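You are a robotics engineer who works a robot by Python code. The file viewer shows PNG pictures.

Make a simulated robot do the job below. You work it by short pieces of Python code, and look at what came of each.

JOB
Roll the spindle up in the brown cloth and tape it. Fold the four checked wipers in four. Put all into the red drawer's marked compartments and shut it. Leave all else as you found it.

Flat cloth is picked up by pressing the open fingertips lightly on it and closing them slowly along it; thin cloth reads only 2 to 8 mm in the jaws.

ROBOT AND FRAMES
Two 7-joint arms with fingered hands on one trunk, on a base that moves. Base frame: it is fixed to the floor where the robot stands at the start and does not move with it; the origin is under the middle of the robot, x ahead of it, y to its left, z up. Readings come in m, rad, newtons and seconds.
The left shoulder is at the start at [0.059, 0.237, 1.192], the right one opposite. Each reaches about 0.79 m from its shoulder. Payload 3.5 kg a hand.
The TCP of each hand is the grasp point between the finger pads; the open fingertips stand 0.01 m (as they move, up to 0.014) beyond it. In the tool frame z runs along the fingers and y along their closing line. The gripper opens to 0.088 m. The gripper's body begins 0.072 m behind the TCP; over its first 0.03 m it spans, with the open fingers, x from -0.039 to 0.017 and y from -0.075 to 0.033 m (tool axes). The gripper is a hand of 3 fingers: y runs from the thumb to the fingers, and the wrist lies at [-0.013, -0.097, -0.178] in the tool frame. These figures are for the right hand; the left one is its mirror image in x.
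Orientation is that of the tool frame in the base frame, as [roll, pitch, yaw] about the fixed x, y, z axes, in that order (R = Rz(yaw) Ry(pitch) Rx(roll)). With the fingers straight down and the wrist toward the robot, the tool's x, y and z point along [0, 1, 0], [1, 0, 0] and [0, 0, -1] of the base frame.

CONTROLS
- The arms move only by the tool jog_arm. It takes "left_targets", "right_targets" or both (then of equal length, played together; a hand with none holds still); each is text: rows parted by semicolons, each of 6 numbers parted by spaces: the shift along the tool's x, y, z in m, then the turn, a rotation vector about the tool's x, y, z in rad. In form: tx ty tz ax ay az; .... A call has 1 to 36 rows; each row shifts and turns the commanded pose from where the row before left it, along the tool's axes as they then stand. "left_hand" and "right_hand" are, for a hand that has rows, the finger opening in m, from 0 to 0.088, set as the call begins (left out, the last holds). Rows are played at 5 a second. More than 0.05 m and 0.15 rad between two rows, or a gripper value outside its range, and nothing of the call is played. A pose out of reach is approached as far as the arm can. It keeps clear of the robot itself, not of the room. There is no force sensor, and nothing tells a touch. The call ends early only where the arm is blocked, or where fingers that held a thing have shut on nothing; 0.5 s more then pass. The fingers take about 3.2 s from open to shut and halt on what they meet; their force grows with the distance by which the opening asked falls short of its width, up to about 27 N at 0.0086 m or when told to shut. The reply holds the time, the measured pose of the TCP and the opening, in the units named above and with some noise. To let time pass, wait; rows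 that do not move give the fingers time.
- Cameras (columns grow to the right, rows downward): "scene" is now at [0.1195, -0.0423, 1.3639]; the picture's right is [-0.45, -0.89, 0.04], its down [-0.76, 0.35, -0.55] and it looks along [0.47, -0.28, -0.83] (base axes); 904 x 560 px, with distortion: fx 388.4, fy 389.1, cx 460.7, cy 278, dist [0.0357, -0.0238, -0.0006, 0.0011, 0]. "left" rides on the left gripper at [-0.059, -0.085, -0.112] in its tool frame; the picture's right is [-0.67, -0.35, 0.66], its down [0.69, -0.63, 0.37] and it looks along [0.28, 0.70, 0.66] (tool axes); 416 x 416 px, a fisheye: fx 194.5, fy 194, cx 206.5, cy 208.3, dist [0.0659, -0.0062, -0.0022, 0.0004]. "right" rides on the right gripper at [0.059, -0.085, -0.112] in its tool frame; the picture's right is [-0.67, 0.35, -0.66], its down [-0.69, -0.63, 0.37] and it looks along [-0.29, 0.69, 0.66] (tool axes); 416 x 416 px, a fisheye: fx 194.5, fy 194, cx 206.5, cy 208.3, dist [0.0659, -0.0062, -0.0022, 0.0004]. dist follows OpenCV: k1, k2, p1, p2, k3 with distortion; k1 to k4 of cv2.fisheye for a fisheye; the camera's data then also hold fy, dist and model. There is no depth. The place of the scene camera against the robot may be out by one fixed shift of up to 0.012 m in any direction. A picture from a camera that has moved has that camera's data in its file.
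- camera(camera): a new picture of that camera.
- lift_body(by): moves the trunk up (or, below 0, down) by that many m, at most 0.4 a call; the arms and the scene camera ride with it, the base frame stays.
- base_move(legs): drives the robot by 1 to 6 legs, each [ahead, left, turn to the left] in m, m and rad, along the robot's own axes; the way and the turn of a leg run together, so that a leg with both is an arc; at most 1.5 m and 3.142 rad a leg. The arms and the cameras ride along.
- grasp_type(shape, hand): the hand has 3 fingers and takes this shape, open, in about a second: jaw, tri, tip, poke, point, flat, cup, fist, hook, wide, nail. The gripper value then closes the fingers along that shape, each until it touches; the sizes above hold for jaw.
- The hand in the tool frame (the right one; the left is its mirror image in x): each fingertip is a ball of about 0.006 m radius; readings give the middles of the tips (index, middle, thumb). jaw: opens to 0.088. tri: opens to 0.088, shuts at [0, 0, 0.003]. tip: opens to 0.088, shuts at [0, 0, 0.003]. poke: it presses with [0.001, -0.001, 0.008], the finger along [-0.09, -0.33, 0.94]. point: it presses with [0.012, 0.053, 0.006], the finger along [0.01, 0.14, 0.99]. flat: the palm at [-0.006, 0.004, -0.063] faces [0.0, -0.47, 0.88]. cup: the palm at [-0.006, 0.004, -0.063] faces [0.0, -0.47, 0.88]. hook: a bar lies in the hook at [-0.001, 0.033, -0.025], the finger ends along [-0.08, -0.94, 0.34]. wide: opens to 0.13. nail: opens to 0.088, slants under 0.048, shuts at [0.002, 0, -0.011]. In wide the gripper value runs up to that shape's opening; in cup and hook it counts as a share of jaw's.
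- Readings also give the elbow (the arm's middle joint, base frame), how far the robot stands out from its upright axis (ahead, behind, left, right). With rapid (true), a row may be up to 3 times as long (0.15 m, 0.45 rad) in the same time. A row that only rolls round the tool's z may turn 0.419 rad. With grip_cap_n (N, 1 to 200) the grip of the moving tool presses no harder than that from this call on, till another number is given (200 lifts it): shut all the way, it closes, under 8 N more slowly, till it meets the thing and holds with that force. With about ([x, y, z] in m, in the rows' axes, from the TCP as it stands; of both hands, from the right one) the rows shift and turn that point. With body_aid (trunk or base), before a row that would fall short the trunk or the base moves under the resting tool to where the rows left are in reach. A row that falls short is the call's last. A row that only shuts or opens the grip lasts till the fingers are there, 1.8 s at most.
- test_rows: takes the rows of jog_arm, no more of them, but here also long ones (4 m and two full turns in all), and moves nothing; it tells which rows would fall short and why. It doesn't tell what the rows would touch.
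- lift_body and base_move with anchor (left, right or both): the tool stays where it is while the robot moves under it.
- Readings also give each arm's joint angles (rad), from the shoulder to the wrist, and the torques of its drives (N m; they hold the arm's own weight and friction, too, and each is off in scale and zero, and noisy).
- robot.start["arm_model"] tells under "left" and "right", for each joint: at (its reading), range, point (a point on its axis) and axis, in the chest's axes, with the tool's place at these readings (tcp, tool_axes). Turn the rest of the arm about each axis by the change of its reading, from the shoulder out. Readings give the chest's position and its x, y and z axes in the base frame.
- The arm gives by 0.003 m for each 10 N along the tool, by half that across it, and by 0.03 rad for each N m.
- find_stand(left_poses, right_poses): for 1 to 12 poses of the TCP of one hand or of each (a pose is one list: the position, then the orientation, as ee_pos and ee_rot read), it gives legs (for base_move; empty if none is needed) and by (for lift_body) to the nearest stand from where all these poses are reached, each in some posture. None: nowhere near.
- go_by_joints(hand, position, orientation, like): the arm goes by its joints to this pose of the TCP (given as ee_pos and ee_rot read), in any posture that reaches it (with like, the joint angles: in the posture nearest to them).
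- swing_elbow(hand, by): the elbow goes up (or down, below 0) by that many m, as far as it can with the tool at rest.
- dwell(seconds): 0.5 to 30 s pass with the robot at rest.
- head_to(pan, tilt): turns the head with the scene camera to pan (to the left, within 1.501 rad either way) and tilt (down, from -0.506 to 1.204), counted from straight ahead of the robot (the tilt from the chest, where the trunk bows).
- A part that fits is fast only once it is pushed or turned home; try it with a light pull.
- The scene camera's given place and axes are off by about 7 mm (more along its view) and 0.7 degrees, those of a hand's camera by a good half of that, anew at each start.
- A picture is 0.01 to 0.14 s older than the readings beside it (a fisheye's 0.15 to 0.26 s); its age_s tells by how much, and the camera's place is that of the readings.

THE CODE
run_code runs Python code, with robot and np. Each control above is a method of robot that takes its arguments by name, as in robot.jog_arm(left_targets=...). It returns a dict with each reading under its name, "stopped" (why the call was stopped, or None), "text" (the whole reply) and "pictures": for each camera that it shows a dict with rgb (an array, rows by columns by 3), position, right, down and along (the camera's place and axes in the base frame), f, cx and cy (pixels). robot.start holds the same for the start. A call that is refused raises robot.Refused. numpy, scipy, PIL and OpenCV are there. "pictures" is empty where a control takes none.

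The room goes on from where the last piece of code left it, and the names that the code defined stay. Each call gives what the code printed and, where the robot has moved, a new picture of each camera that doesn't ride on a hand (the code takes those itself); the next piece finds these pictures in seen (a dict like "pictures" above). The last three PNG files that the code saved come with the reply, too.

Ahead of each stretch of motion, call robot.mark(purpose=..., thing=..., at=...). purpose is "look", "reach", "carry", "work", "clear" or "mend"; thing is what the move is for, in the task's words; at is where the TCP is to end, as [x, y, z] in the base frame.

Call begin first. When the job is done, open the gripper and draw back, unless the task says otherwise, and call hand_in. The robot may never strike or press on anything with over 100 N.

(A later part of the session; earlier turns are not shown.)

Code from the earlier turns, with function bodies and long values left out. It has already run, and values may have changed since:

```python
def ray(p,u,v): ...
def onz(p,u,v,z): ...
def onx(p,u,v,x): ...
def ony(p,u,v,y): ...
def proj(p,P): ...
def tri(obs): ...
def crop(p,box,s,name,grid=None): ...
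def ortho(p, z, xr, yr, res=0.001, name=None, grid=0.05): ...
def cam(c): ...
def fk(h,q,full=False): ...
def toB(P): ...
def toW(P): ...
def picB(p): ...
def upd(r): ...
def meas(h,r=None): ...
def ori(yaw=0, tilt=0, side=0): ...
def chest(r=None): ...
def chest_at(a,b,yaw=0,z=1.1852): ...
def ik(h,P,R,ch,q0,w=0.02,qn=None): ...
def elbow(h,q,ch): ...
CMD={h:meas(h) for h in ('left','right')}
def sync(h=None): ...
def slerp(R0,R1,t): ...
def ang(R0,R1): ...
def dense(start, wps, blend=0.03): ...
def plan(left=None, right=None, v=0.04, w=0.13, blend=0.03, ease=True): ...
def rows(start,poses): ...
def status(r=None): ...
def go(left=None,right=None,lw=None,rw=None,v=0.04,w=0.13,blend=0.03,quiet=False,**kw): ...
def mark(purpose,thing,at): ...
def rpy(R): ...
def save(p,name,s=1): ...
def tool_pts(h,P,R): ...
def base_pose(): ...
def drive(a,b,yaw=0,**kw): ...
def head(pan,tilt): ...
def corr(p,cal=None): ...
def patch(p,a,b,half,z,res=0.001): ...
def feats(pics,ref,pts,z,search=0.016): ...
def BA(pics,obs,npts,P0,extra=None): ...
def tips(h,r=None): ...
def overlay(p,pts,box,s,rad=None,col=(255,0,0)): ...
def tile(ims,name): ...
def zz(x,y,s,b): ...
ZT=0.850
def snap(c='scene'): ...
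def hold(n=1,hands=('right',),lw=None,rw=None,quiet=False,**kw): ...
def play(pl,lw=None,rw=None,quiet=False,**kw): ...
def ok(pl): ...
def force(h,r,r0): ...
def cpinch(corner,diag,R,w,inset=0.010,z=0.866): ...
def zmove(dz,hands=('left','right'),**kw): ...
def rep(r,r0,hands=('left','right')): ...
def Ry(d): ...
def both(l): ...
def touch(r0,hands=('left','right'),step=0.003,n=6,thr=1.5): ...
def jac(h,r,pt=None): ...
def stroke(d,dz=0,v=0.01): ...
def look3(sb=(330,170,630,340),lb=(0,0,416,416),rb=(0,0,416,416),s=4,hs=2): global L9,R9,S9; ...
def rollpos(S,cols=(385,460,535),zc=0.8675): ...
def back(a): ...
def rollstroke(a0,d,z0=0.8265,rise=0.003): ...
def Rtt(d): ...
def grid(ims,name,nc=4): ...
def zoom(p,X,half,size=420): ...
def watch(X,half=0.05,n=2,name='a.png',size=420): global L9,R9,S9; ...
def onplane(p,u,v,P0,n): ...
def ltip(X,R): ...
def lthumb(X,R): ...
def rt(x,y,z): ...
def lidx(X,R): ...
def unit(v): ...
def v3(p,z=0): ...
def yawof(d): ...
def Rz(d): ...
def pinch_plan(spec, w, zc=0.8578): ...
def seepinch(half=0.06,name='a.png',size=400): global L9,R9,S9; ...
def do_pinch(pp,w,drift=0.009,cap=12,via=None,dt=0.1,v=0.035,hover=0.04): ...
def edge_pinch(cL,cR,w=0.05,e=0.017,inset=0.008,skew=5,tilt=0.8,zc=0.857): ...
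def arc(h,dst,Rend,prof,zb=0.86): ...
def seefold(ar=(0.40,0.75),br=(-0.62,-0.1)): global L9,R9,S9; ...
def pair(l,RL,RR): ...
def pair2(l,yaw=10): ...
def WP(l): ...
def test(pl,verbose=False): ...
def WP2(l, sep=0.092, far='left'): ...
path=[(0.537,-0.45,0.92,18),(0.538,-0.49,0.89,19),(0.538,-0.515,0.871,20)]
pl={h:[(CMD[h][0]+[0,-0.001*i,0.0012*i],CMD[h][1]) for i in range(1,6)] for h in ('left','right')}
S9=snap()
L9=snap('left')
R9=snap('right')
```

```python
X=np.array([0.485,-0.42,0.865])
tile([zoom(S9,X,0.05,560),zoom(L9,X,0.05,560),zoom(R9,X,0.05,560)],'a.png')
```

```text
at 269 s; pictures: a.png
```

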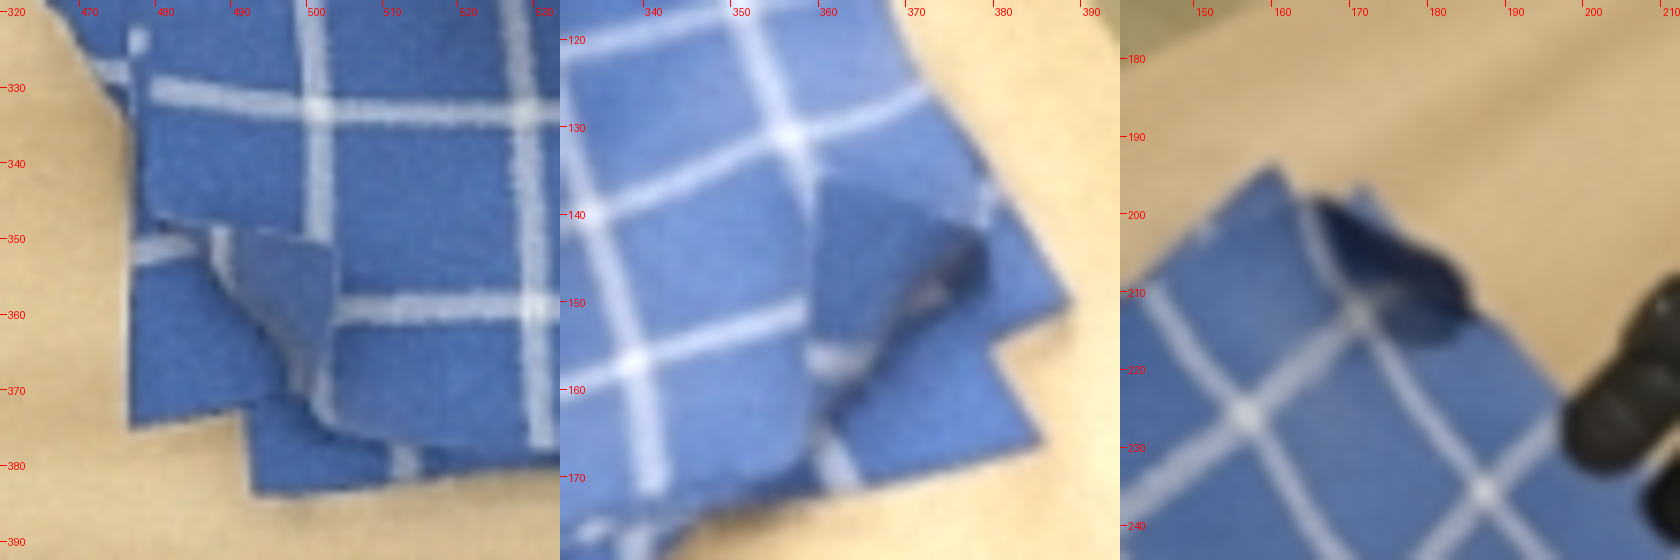

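```python
print('tip',tri([(S9,503.5,350),(L9,360,135.5)]))
print('tip3',tri([(S9,503.5,350),(L9,360,135.5),(R9,175,210.5)]))
print('hinge far',tri([(S9,479,347),(L9,358,168)]))
print('hinge near',tri([(S9,502,375),(L9,379,146),(R9,165,199)]))
print('cross',tri([(S9,528.5,359),(L9,356.5,131),(R9,157,226)]))
print('cross2',tri([(S9,501.5,332.5),(L9,339,157),(R9,187.5,235.5)]))
```

```text
tip (array([ 0.485, -0.426,  0.885]), [0.0008, 0.0008])
tip3 (array([ 0.485, -0.432,  0.875]), [0.0058, 0.0036, 0.0043])
hinge far (array([ 0.501, -0.396,  0.858]), [0.0, 0.0])
hinge near (array([ 0.462, -0.422,  0.859]), [0.0027, 0.0018, 0.002])
cross (array([ 0.483, -0.464,  0.858]), [0.001, 0.0009, 0.0007])
cross2 (array([ 0.523, -0.429,  0.855]), [0.0008, 0.0007, 0.0001])
at 269 s; pictures: none, as the robot has not moved
```

```python
def smooth(h,hinge,yaw,w0=0.03,zc=0.8638,tilt=2.0,inw=0.032,via=[]):
    d=ori(yaw,0)[:,1]; R=ori(yaw,tilt)
    P=v3(hinge,zc)-d*(inw+(w0+0.012)/2)
    k='lw' if h=='left' else 'rw'
    r0=play(ok(plan(**{h:via+[(P-d*0.022+[0,0,0.035],R),(P-d*0.018+[0,0,0.008],R)]},v=[0.035]*len(via)+[0.035,0.015],blend=0.015)),quiet=True,**{k:w0})
    r=go(**{h:[(P-d*0.003+[0,0,0.003],R),(P,R)]},v=0.008,quiet=True,blend=0.003); rep(r,r0,[h])
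    N=int((0.088-w0)/0.0055)+1
    r=play({h:[(P+d*(0.088-w0)/2*min(1,(i+0.5)/N),ori(yaw,tilt-1.8*i/N)) for i in range(N+1)]},**{k:0.088},quiet=True); rep(r,r0,[h])
    return r
mark('work','blue checked wiper',[0.49,-0.425,0.864])
smooth('right',(0.481,-0.409),122)
S9=snap();L9=snap('left');R9=snap('right')
tile([zoom(S9,X,0.08,560),zoom(L9,X,0.08,560),zoom(R9,X,0.08,560)],'a.png')
```

```text
every row is in reach
right cmd 0.8638 meas 0.8638 F [ 0.3 -0.6  1.1] dt [ 0.34 -0.31 -0.37  0.53 -0.09  0.04  0.07] [0.003 0.003 0.001]
right cmd 0.8638 meas 0.8637 F [ 0.3 -1.   1. ] dt [ 0.27 -1.37 -0.07  0.31 -0.04  0.03  0.01] [0.001 0.003 0.001]
at 275 s; pictures: scene, a.png
```

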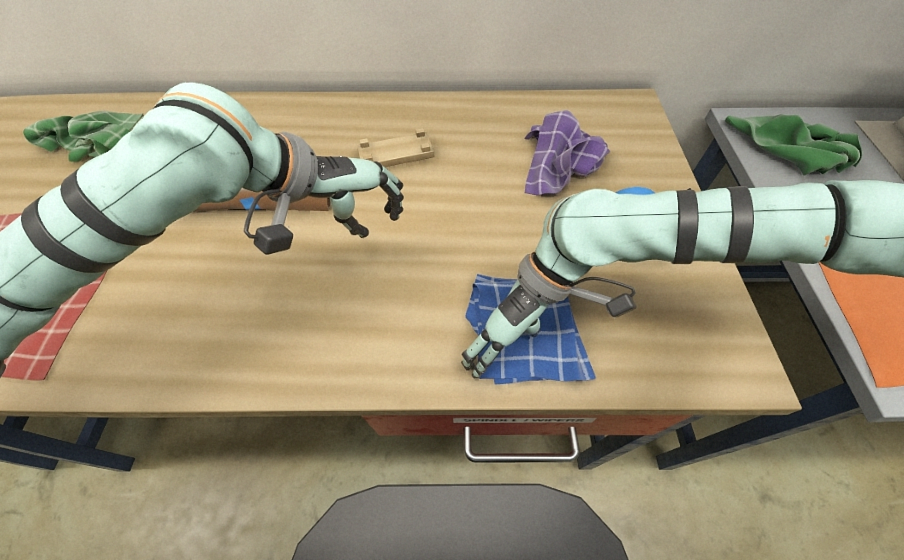

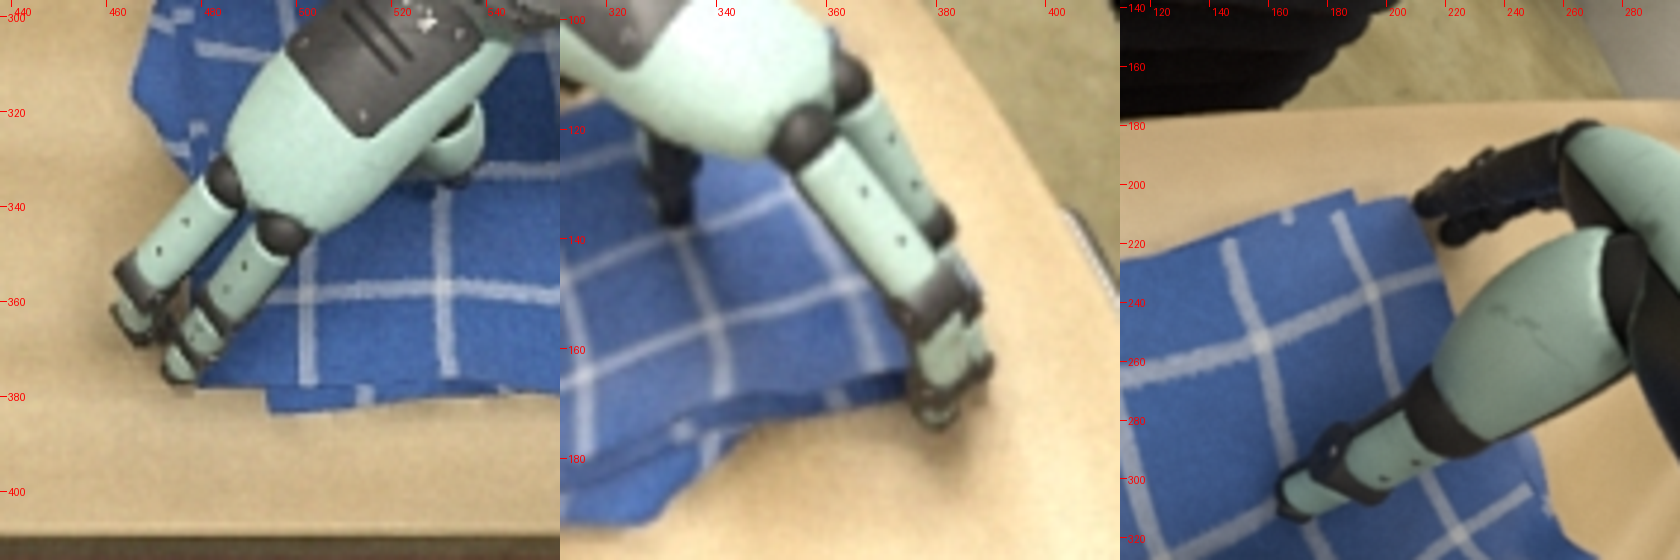

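```python
mark('reach','purple checked wiper',[0.74,-0.50,0.99])
r=play(ok(plan(right=[(CMD['right'][0]+[0,0,0.04],CMD['right'][1]),([0.58,-0.47,0.98],ori(70,8)),([0.74,-0.52,1.0],ori(0,18))],left=[([0.65,-0.29,0.99],ori(-52,10)),([0.70,-0.31,0.99],ori(-48,14)),([0.76,-0.33,0.99],ori(-42,18))],v=0.045,w=0.14)),rw=0.055,lw=0.055)
S9=snap();L9=snap('left');R9=snap('right')
X=np.array([0.9,-0.58,0.87])
tile([zoom(S9,X,0.16,590),zoom(L9,X,0.16,590),zoom(R9,X,0.16,590)],'a.png')
ortho(S9,ZT+0.006,(0.42,0.68),(-0.62,-0.3),0.0004,'c.png',0.02);
```

```text
every row is in reach
left [ 0.759 -0.329  0.99 ] dP [-0.9  1.3 -0.4] dR 0.003 w 0.0552 elb [ 0.46  -0.024  1.052] q [1.007, 0.583, -0.642, 1.569, 1.182, -1.121, 0.476]
right [ 0.741 -0.521  1.   ] dP [ 1.2 -0.7  0.1] dR 0.006 w 0.0557 elb [ 0.451 -0.782  1.18 ] q [1.361, 1.007, -1.286, 1.897, 0.915, -1.37, 1.824]
base [ 0.152 -0.366] -0.4 chest [ 0.156 -0.364  1.185] t 279.1 stopped None
at 279 s; pictures: scene, a.png, c.png
```

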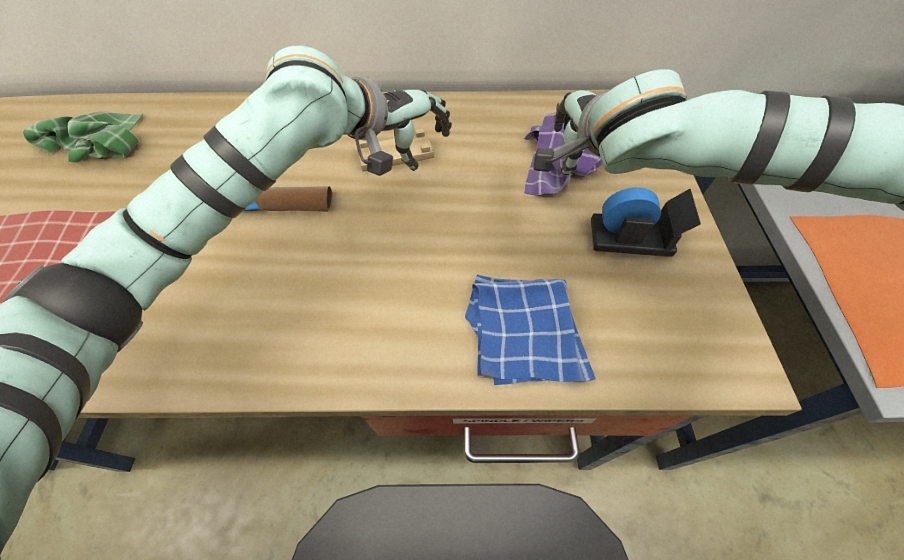

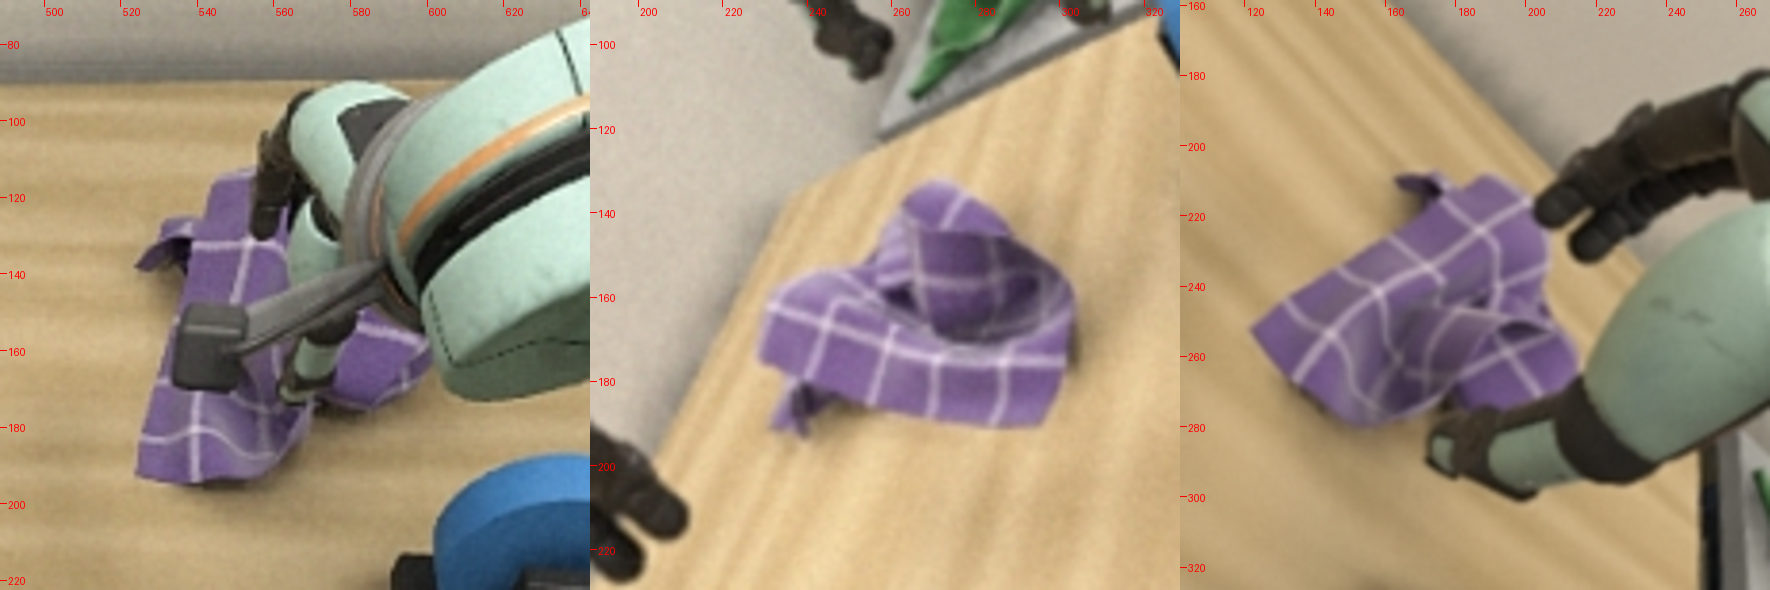

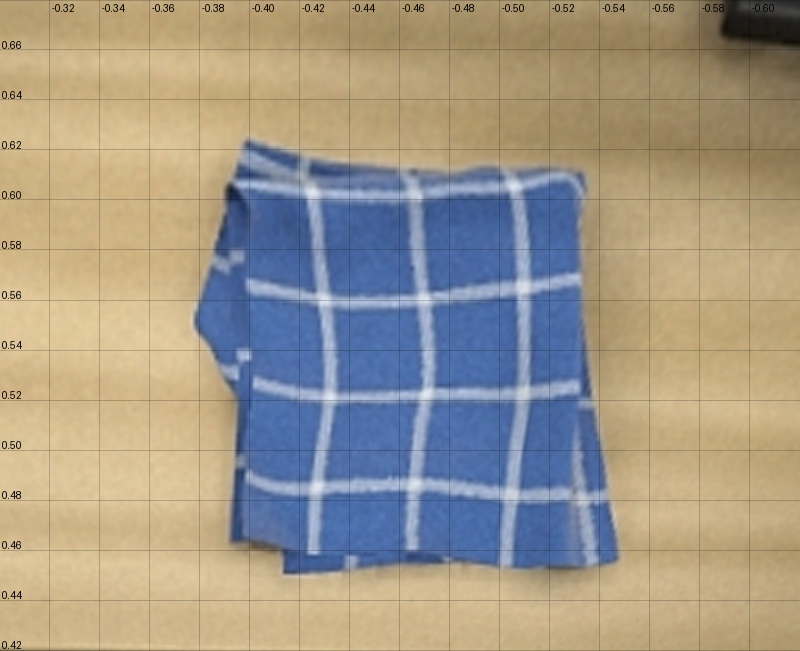

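```python
print('C1',tri([(S9,524,192),(L9,295.5,190),(R9,122,252)]))
print('edge line1',tri([(S9,525.5,182.5),(L9,285.5,190.5),(R9,131,244)]))
print('edge b line1',tri([(S9,539.5,195),(L9,301,175),(R9,134,268)]))
print('cross11',tri([(S9,539.5,180.5),(L9,287.5,175),(R9,144,254)]))
print('C2a',tri([(S9,524,138),(L9,239,193),(R9,162.5,210)]))
print('C2b',tri([(S9,524,138),(L9,232,191),(R9,162.5,210)]))
print('edge line4',tri([(S9,538.5,132),(L9,240.5,180),(R9,177,214)]))
tile([zoom(S9,np.array([0.94,-0.55,0.87]),0.06,590),zoom(L9,np.array([0.94,-0.55,0.87]),0.06,590),zoom(R9,np.array([0.94,-0.55,0.87]),0.06,590)],'a.png')
```

```text
C1 (array([ 0.803, -0.492,  0.85 ]), [0.0007, 0.0011, 0.0012])
edge line1 (array([ 0.827, -0.497,  0.85 ]), [0.0009, 0.0022, 0.0014])
edge b line1 (array([ 0.793, -0.519,  0.854]), [0.0016, 0.0011, 0.0009])
cross11 (array([ 0.818, -0.52 ,  0.863]), [0.0004, 0.0007, 0.0005])
C2a (array([ 0.945, -0.507,  0.857]), [0.0019, 0.001, 0.0017])
C2b (array([ 0.945, -0.506,  0.864]), [0.0059, 0.0118, 0.0064])
edge line4 (array([ 0.94 , -0.533,  0.874]), [0.0015, 0.0021, 0.0031])
at 279 s; pictures: a.png
```

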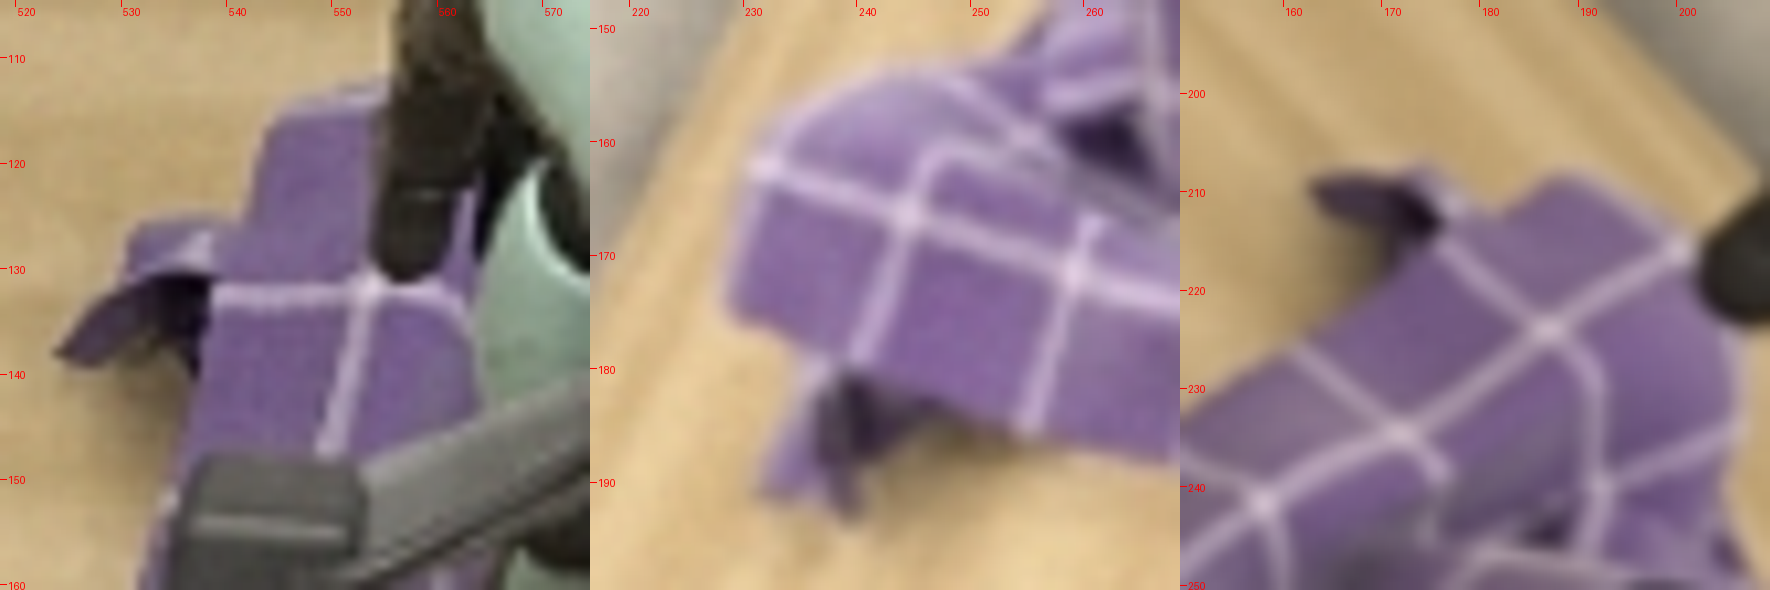

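```python
pp=pinch_plan({'right':((0.815,-0.5045),-45,1.2)},0.046,0.8578)
mark('reach','purple checked wiper',[0.815,-0.5045,0.858])
r=do_pinch(pp,0.046,drift=0.0,hover=0.045)
S9=snap();L9=snap('left');R9=snap('right')
X=np.array([0.815,-0.505,0.865])
tile([zoom(S9,X,0.06,500),zoom(L9,X,0.06,500),zoom(R9,X,0.06,500)],'a.png')
```

```text
every row is in reach
right cmd 0.8578 meas 0.8601 F [ 0.3 -0.3  3.8] dt [-2.35 -1.8  -0.49 -0.13  0.4   0.15 -0.09] [0.003 0.004 0.003]
left [ 0.758 -0.328  0.99 ] dP [-1.6  2.5  0. ] dR 0.002 w 0.0552 elb [ 0.46  -0.024  1.052] q [1.005, 0.583, -0.644, 1.566, 1.18, -1.117, 0.473]
right [ 0.814 -0.504  0.861] dP [-1.   0.6  3.5] dR 0.008 w 0.0 elb [ 0.499 -0.597  1.11 ] q [1.372, 0.318, -1.302, 0.759, 1.176, -1.585, 2.119]
base [ 0.152 -0.366] -0.4 chest [ 0.154 -0.363  1.185] t 287.3 stopped None
right cmd 0.8578 meas 0.8613 F [-2.   0.9  6.7] dt [-3.7  -0.47 -1.04 -0.63  0.28  0.18  0.  ] [0.003 0.004 0.004]
right [[0.0068, -0.0014, 0.0029], [-0.0097, -0.001, 0.0043], [0.0002, -0.0105, 0.004]]
at 287 s; pictures: scene, a.png
```

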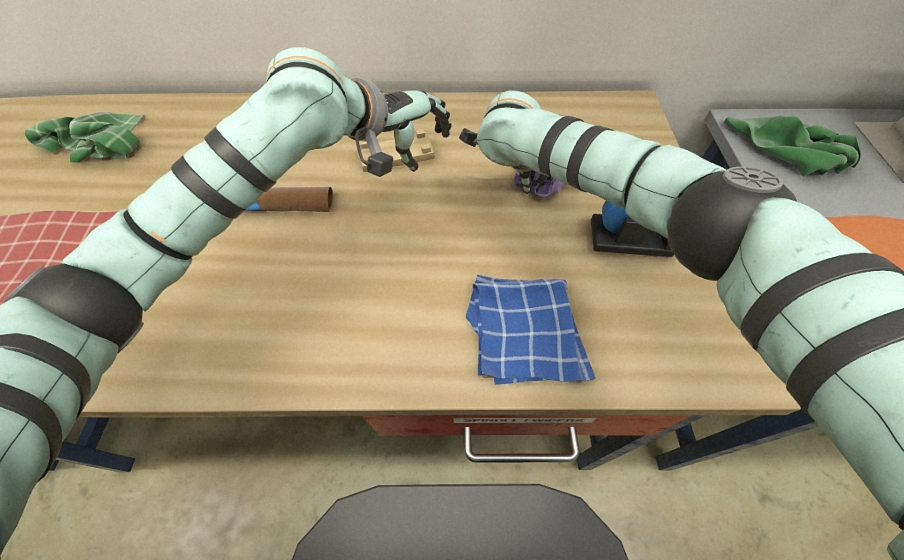

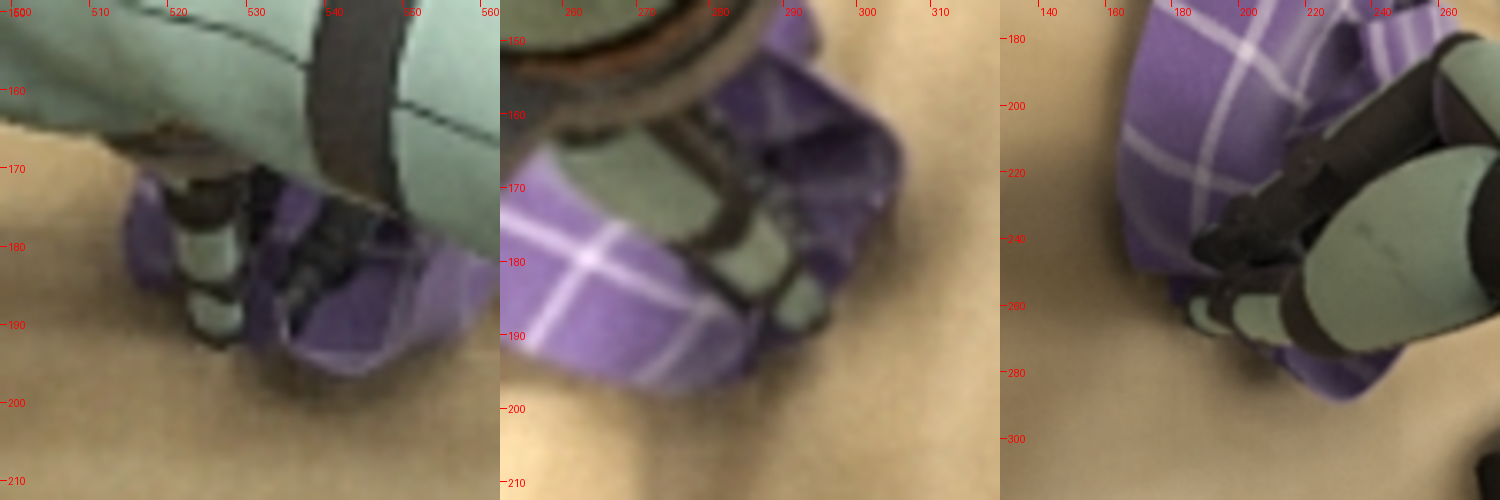

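```python
mark('work','purple checked wiper',[0.80,-0.495,0.95])
P,R=CMD['right']
r=play(ok(plan(right=[(P+[0,0,0.025],R),([0.80,-0.495,0.95],ori(-38,8))],left=[([0.75,-0.315,0.99],ori(-45,20)),([0.70,-0.25,1.0],ori(-55,28))],v=[0.015,0.035])))
print(r['right_fingertips'])
S9=snap();L9=snap('left');R9=snap('right')
X=np.array([0.82,-0.52,0.91])
tile([zoom(S9,X,0.12,560),zoom(L9,X,0.12,560),zoom(R9,X,0.1,560)],'a.png')
```

```text
every row is in reach
left [ 0.699 -0.249  1.   ] dP [-0.8  0.6 -0.1] dR 0.002 w 0.0552 elb [0.389 0.064 1.036] q [0.724, 0.843, -0.463, 1.81, 1.583, -0.918, -0.04]
right [ 0.798 -0.495  0.951] dP [-1.6 -0.1  1.4] dR 0.006 w 0.0 elb [ 0.506 -0.647  1.152] q [1.456, 0.52, -1.299, 1.208, 1.258, -1.85, 2.276]
base [ 0.152 -0.366] -0.4 chest [ 0.155 -0.363  1.185] t 289.5 stopped None
[[0.0077, -0.0006, 0.0014], [-0.0097, -0.001, 0.0043], [0.0002, -0.0105, 0.004]]
at 290 s; pictures: scene, a.png
```

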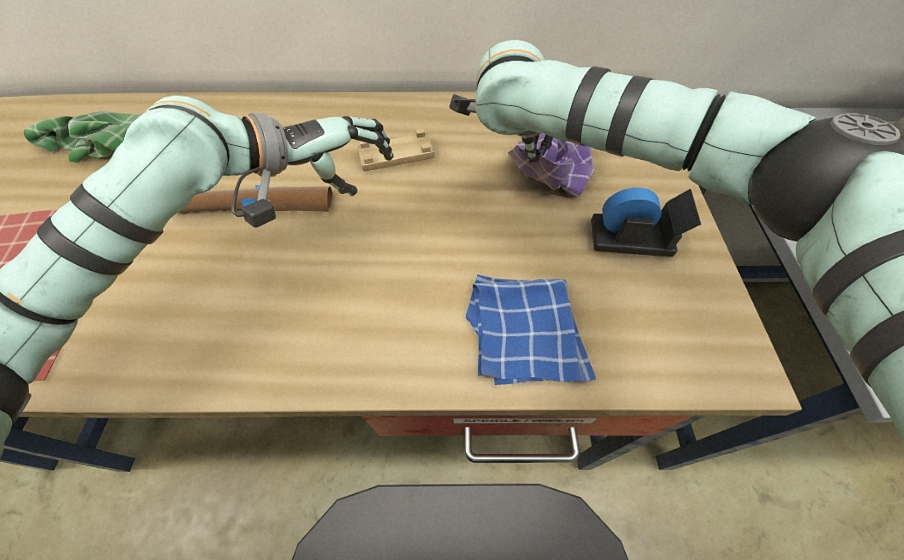

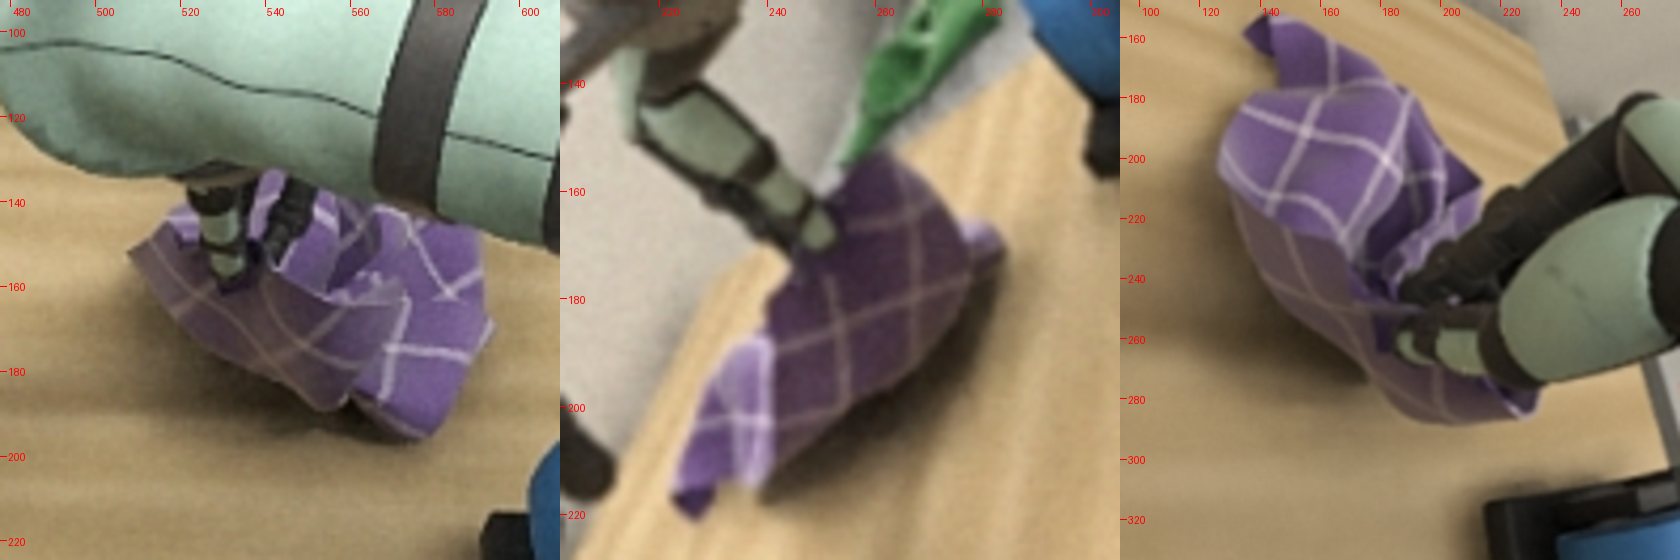

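```python
mark('work','purple checked wiper',[0.70,-0.40,1.27])
r=play(ok(plan(right=[([0.79,-0.48,1.12],ori(-15,18)),([0.70,-0.40,1.27],ori(15,35))],left=[([0.67,-0.22,1.0],ori(-56,34)),([0.63,-0.19,1.0],ori(-58,42))],v=0.04)))
print(r['right_fingertips'])
S9=snap();L9=snap('left');R9=snap('right')
X=np.array([0.70,-0.40,1.08])
tile([zoom(S9,X,0.24,590),zoom(L9,X,0.24,590),overlay(R9,[],(60,150,326,416),2.2)],'a.png')
```

```text
every row is in reach
left [ 0.629 -0.189  1.   ] dP [-0.5  0.7 -0.5] dR 0.005 w 0.0552 elb [0.284 0.099 0.997] q [0.295, 0.883, -0.157, 1.986, 1.957, -0.794, -0.555]
right [ 0.698 -0.4    1.27 ] dP [-1.8  0.   0.4] dR 0.006 w 0.0 elb [ 0.47  -0.731  1.281] q [1.745, 0.916, -0.981, 1.95, 1.236, -1.585, 1.682]
base [ 0.152 -0.366] -0.4 chest [ 0.154 -0.363  1.185] t 292.9 stopped None
[[0.006, -0.0024, 0.0024], [-0.0097, -0.001, 0.0043], [-0.0011, -0.0112, 0.0033]]
at 294 s; pictures: scene, a.png
```

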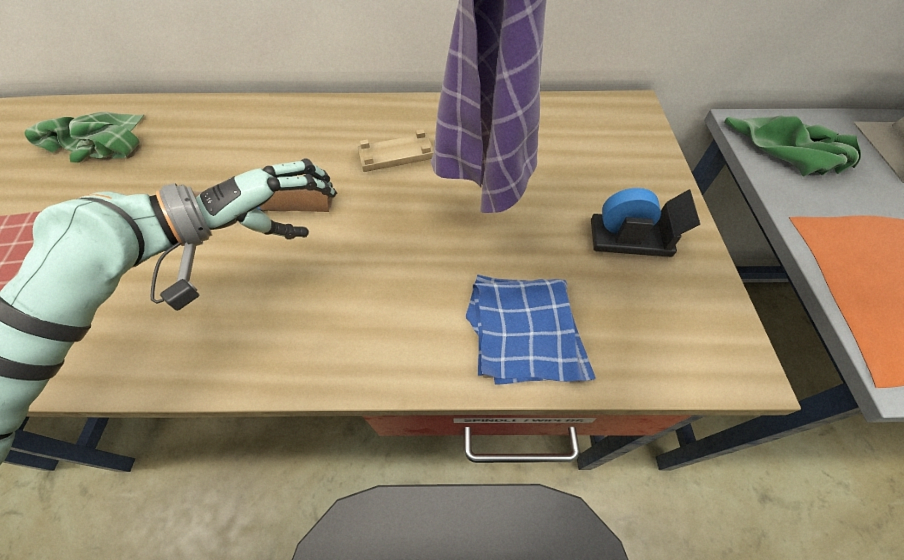

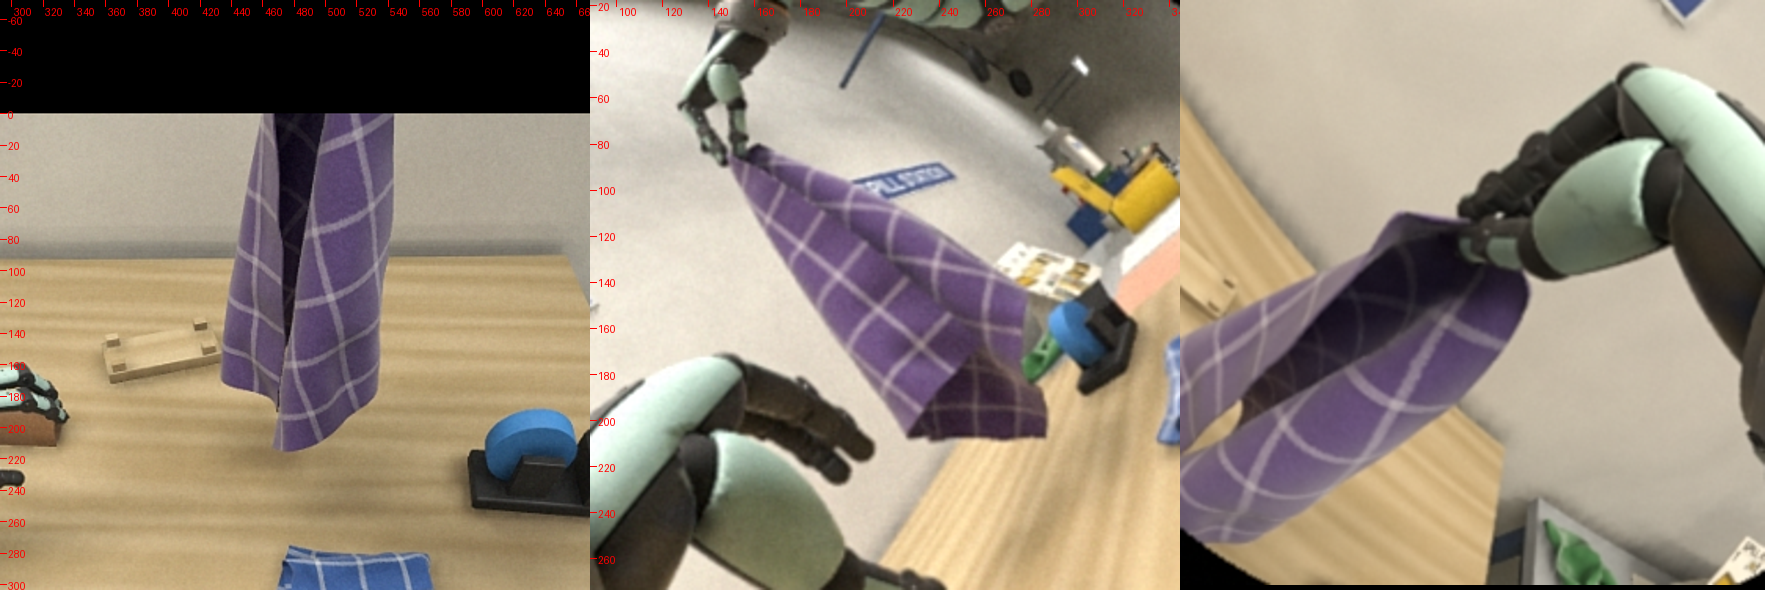

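```python
S9=snap();L9=snap('left');R9=snap('right')
X=np.array([0.66,-0.39,0.97])
tile([zoom(S9,X,0.11,800),zoom(L9,X,0.11,800)],'a.png')
```

```text
at 297 s; pictures: a.png
```

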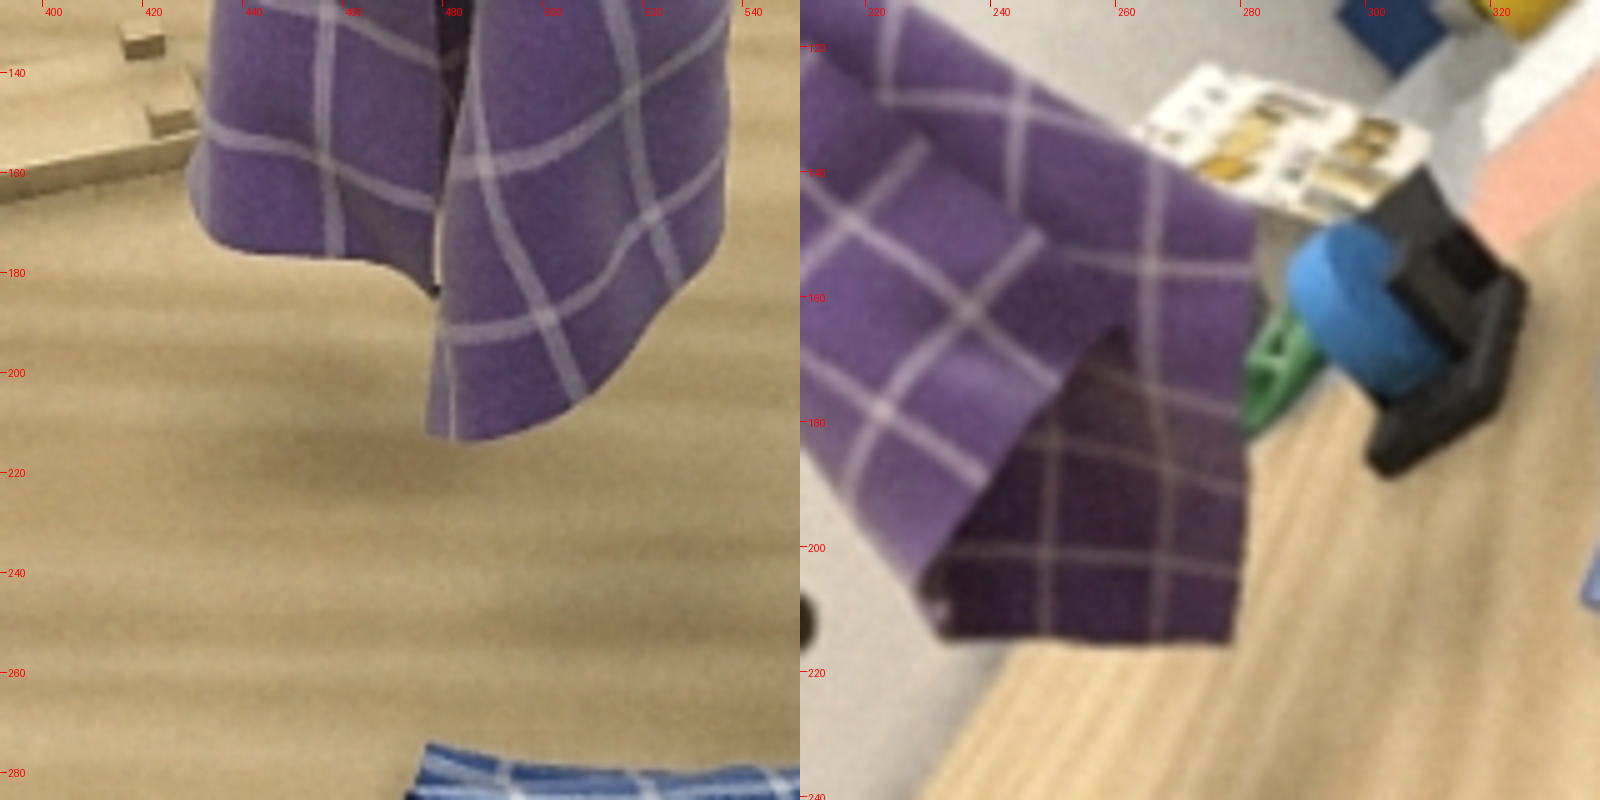

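```python
for o in [((479,185),(261,164.5)),((478,166.5),(248,150.5)),((456.5,157.5),(236.5,162.5)),((459,176.5),(250.5,174)),((478,138),(229,135.5)),((436,171),(239,189.5))]:
    print(tri([(S9,*o[0]),(L9,*o[1])]))
upd(robot.dwell(seconds=2))
ims=[]
for i in range(2):
    S9=snap();L9=snap('left')
    ims+=[zoom(S9,X,0.08,440),zoom(L9,X,0.08,440)]
tile(ims,'a.png')
```

```text
(array([ 0.666, -0.398,  1.002]), [0.0008, 0.0008])
(array([ 0.663, -0.396,  1.035]), [0.0012, 0.0012])
(array([ 0.68 , -0.37 ,  1.035]), [0.0013, 0.0013])
(array([ 0.679, -0.373,  1.005]), [0.0012, 0.0012])
(array([ 0.665, -0.394,  1.075]), [0.0003, 0.0003])
(array([ 0.694, -0.342,  1.002]), [0.0006, 0.0006])
at 302 s; pictures: scene, a.png
```

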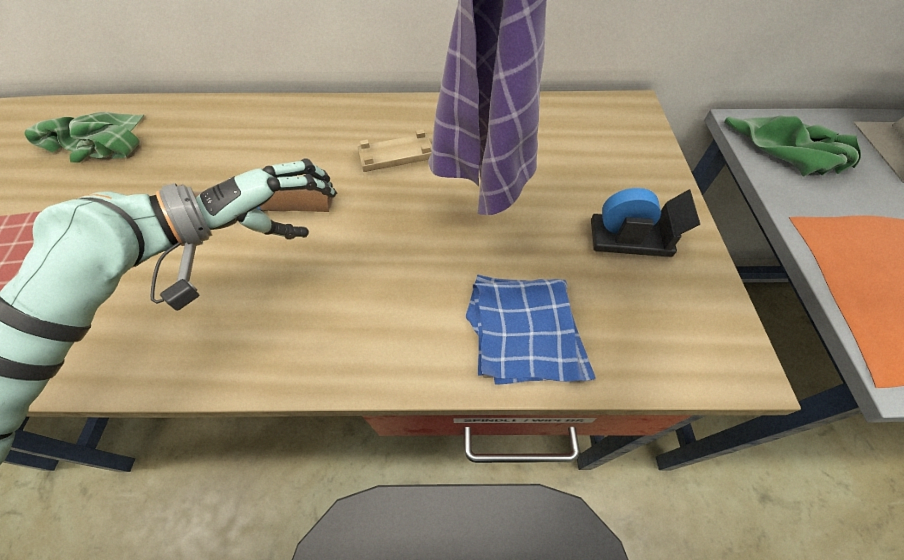

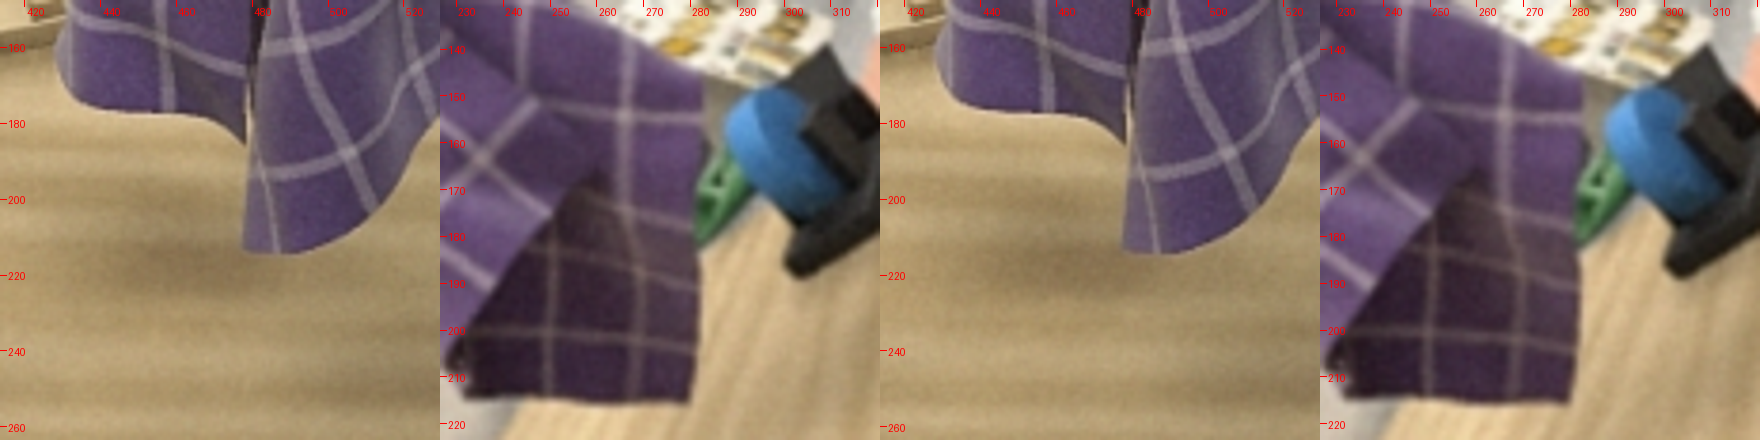

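```python
S9=snap();L9=snap('left');R9=snap('right')
X=np.array([0.66,-0.41,0.98])
tile([zoom(S9,X,0.10,800),zoom(L9,X,0.10,800)],'a.png')
overlay(R9,[],(0,100,316,416),3).save('b.png')
for o in [((477.5,213),(282,145.5)),((486.5,214.5),(282.5,155.5)),((512,203),(281.5,179)),((529,181),(281.5,191.5))]:
    print(tri([(S9,*o[0]),(L9,*o[1])]))
```

```text
(array([ 0.614, -0.394,  1.003]), [0.0026, 0.0026])
(array([ 0.629, -0.406,  0.988]), [0.0001, 0.0001])
(array([ 0.683, -0.448,  0.949]), [0.001, 0.001])
(array([ 0.734, -0.484,  0.926]), [0.0133, 0.0133])
at 302 s; pictures: a.png, b.png
```

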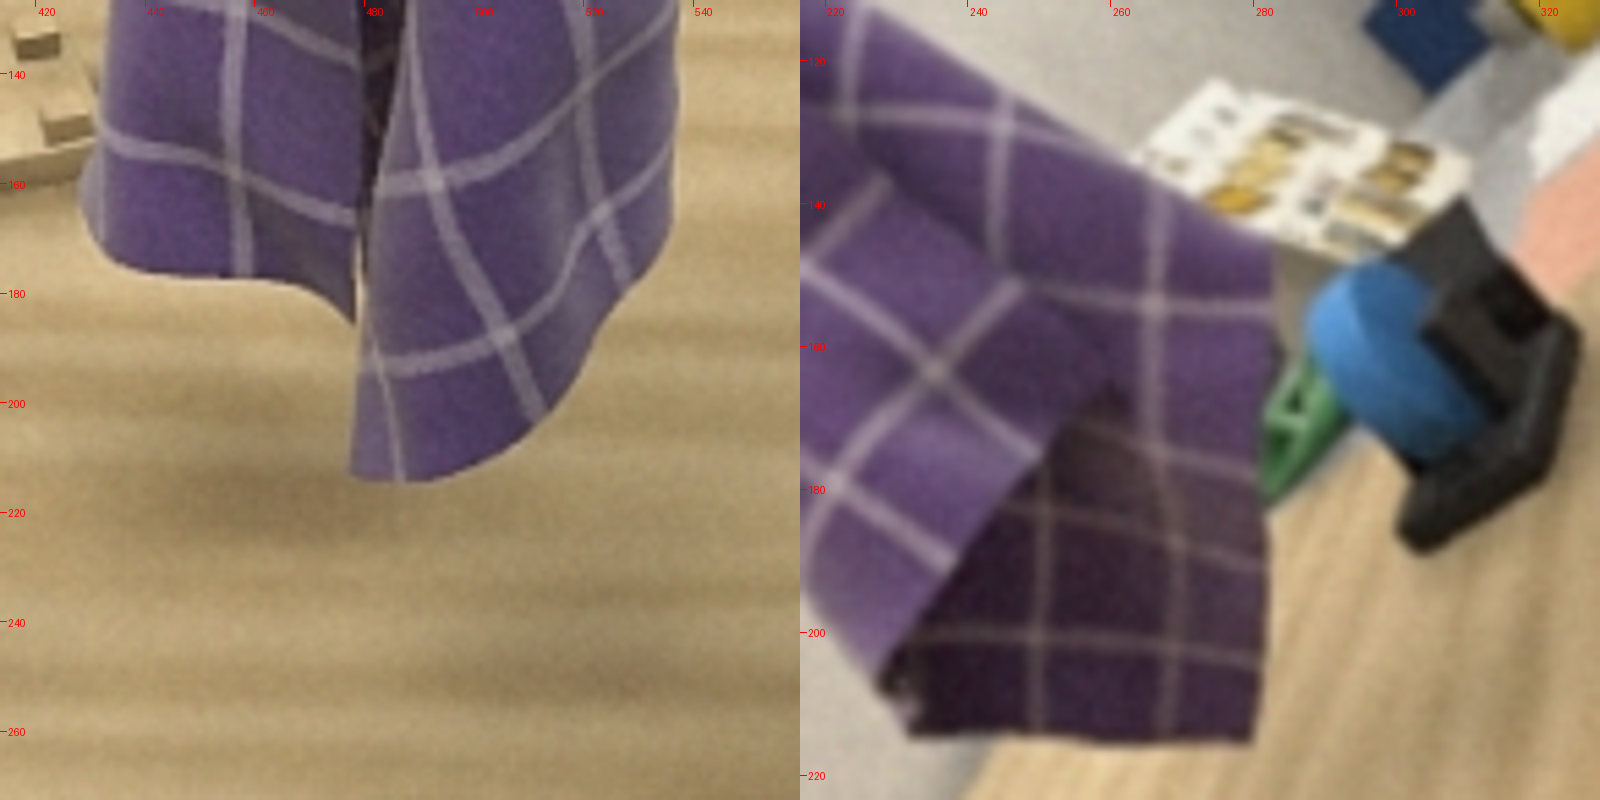

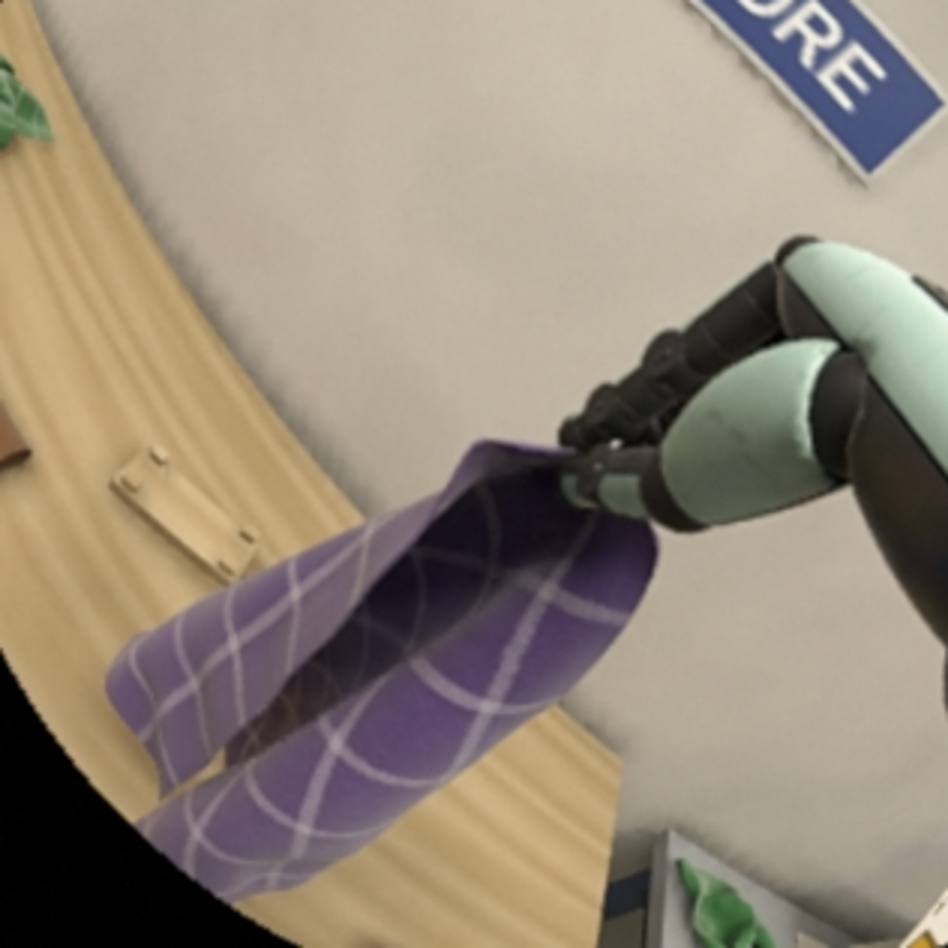

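```python
mark('reach','purple checked wiper',[0.585,-0.28,1.03])
pl=plan(right=[([0.71,-0.42,1.29],ori(-42,5,45))],left=[([0.585,-0.28,1.03],ori(52,0,-80))],v=0.04,w=0.12)
r=play(ok(pl))
upd(robot.dwell(seconds=1.5))
print(r['right_fingertips'])
S9=snap();L9=snap('left');R9=snap('right')
X=np.array([0.70,-0.41,1.05])
tile([zoom(S9,X,0.2,590),overlay(L9,[],(0,0,416,416),1.42),overlay(R9,[],(0,0,416,416),1.42)],'a.png')
```

```text
every row is in reach
left [ 0.584 -0.281  1.03 ] dP [-1.2 -0.5  0. ] dR 0.003 w 0.0552 elb [ 0.277 -0.022  0.907] q [0.281, 0.431, -0.771, 2.438, 1.965, 1.6, -1.26]
right [ 0.708 -0.42   1.29 ] dP [-1.7 -0.   0.3] dR 0.005 w 0.0 elb [ 0.471 -0.711  1.304] q [1.848, 0.876, -0.997, 1.81, 1.607, -1.99, 2.862]
base [ 0.152 -0.366] -0.4 chest [ 0.154 -0.364  1.184] t 307.1 stopped None
[[0.0062, -0.0013, 0.0019], [-0.0097, -0.001, 0.0043], [-0.0009, -0.0096, 0.0036]]
at 309 s; pictures: scene, a.png
```

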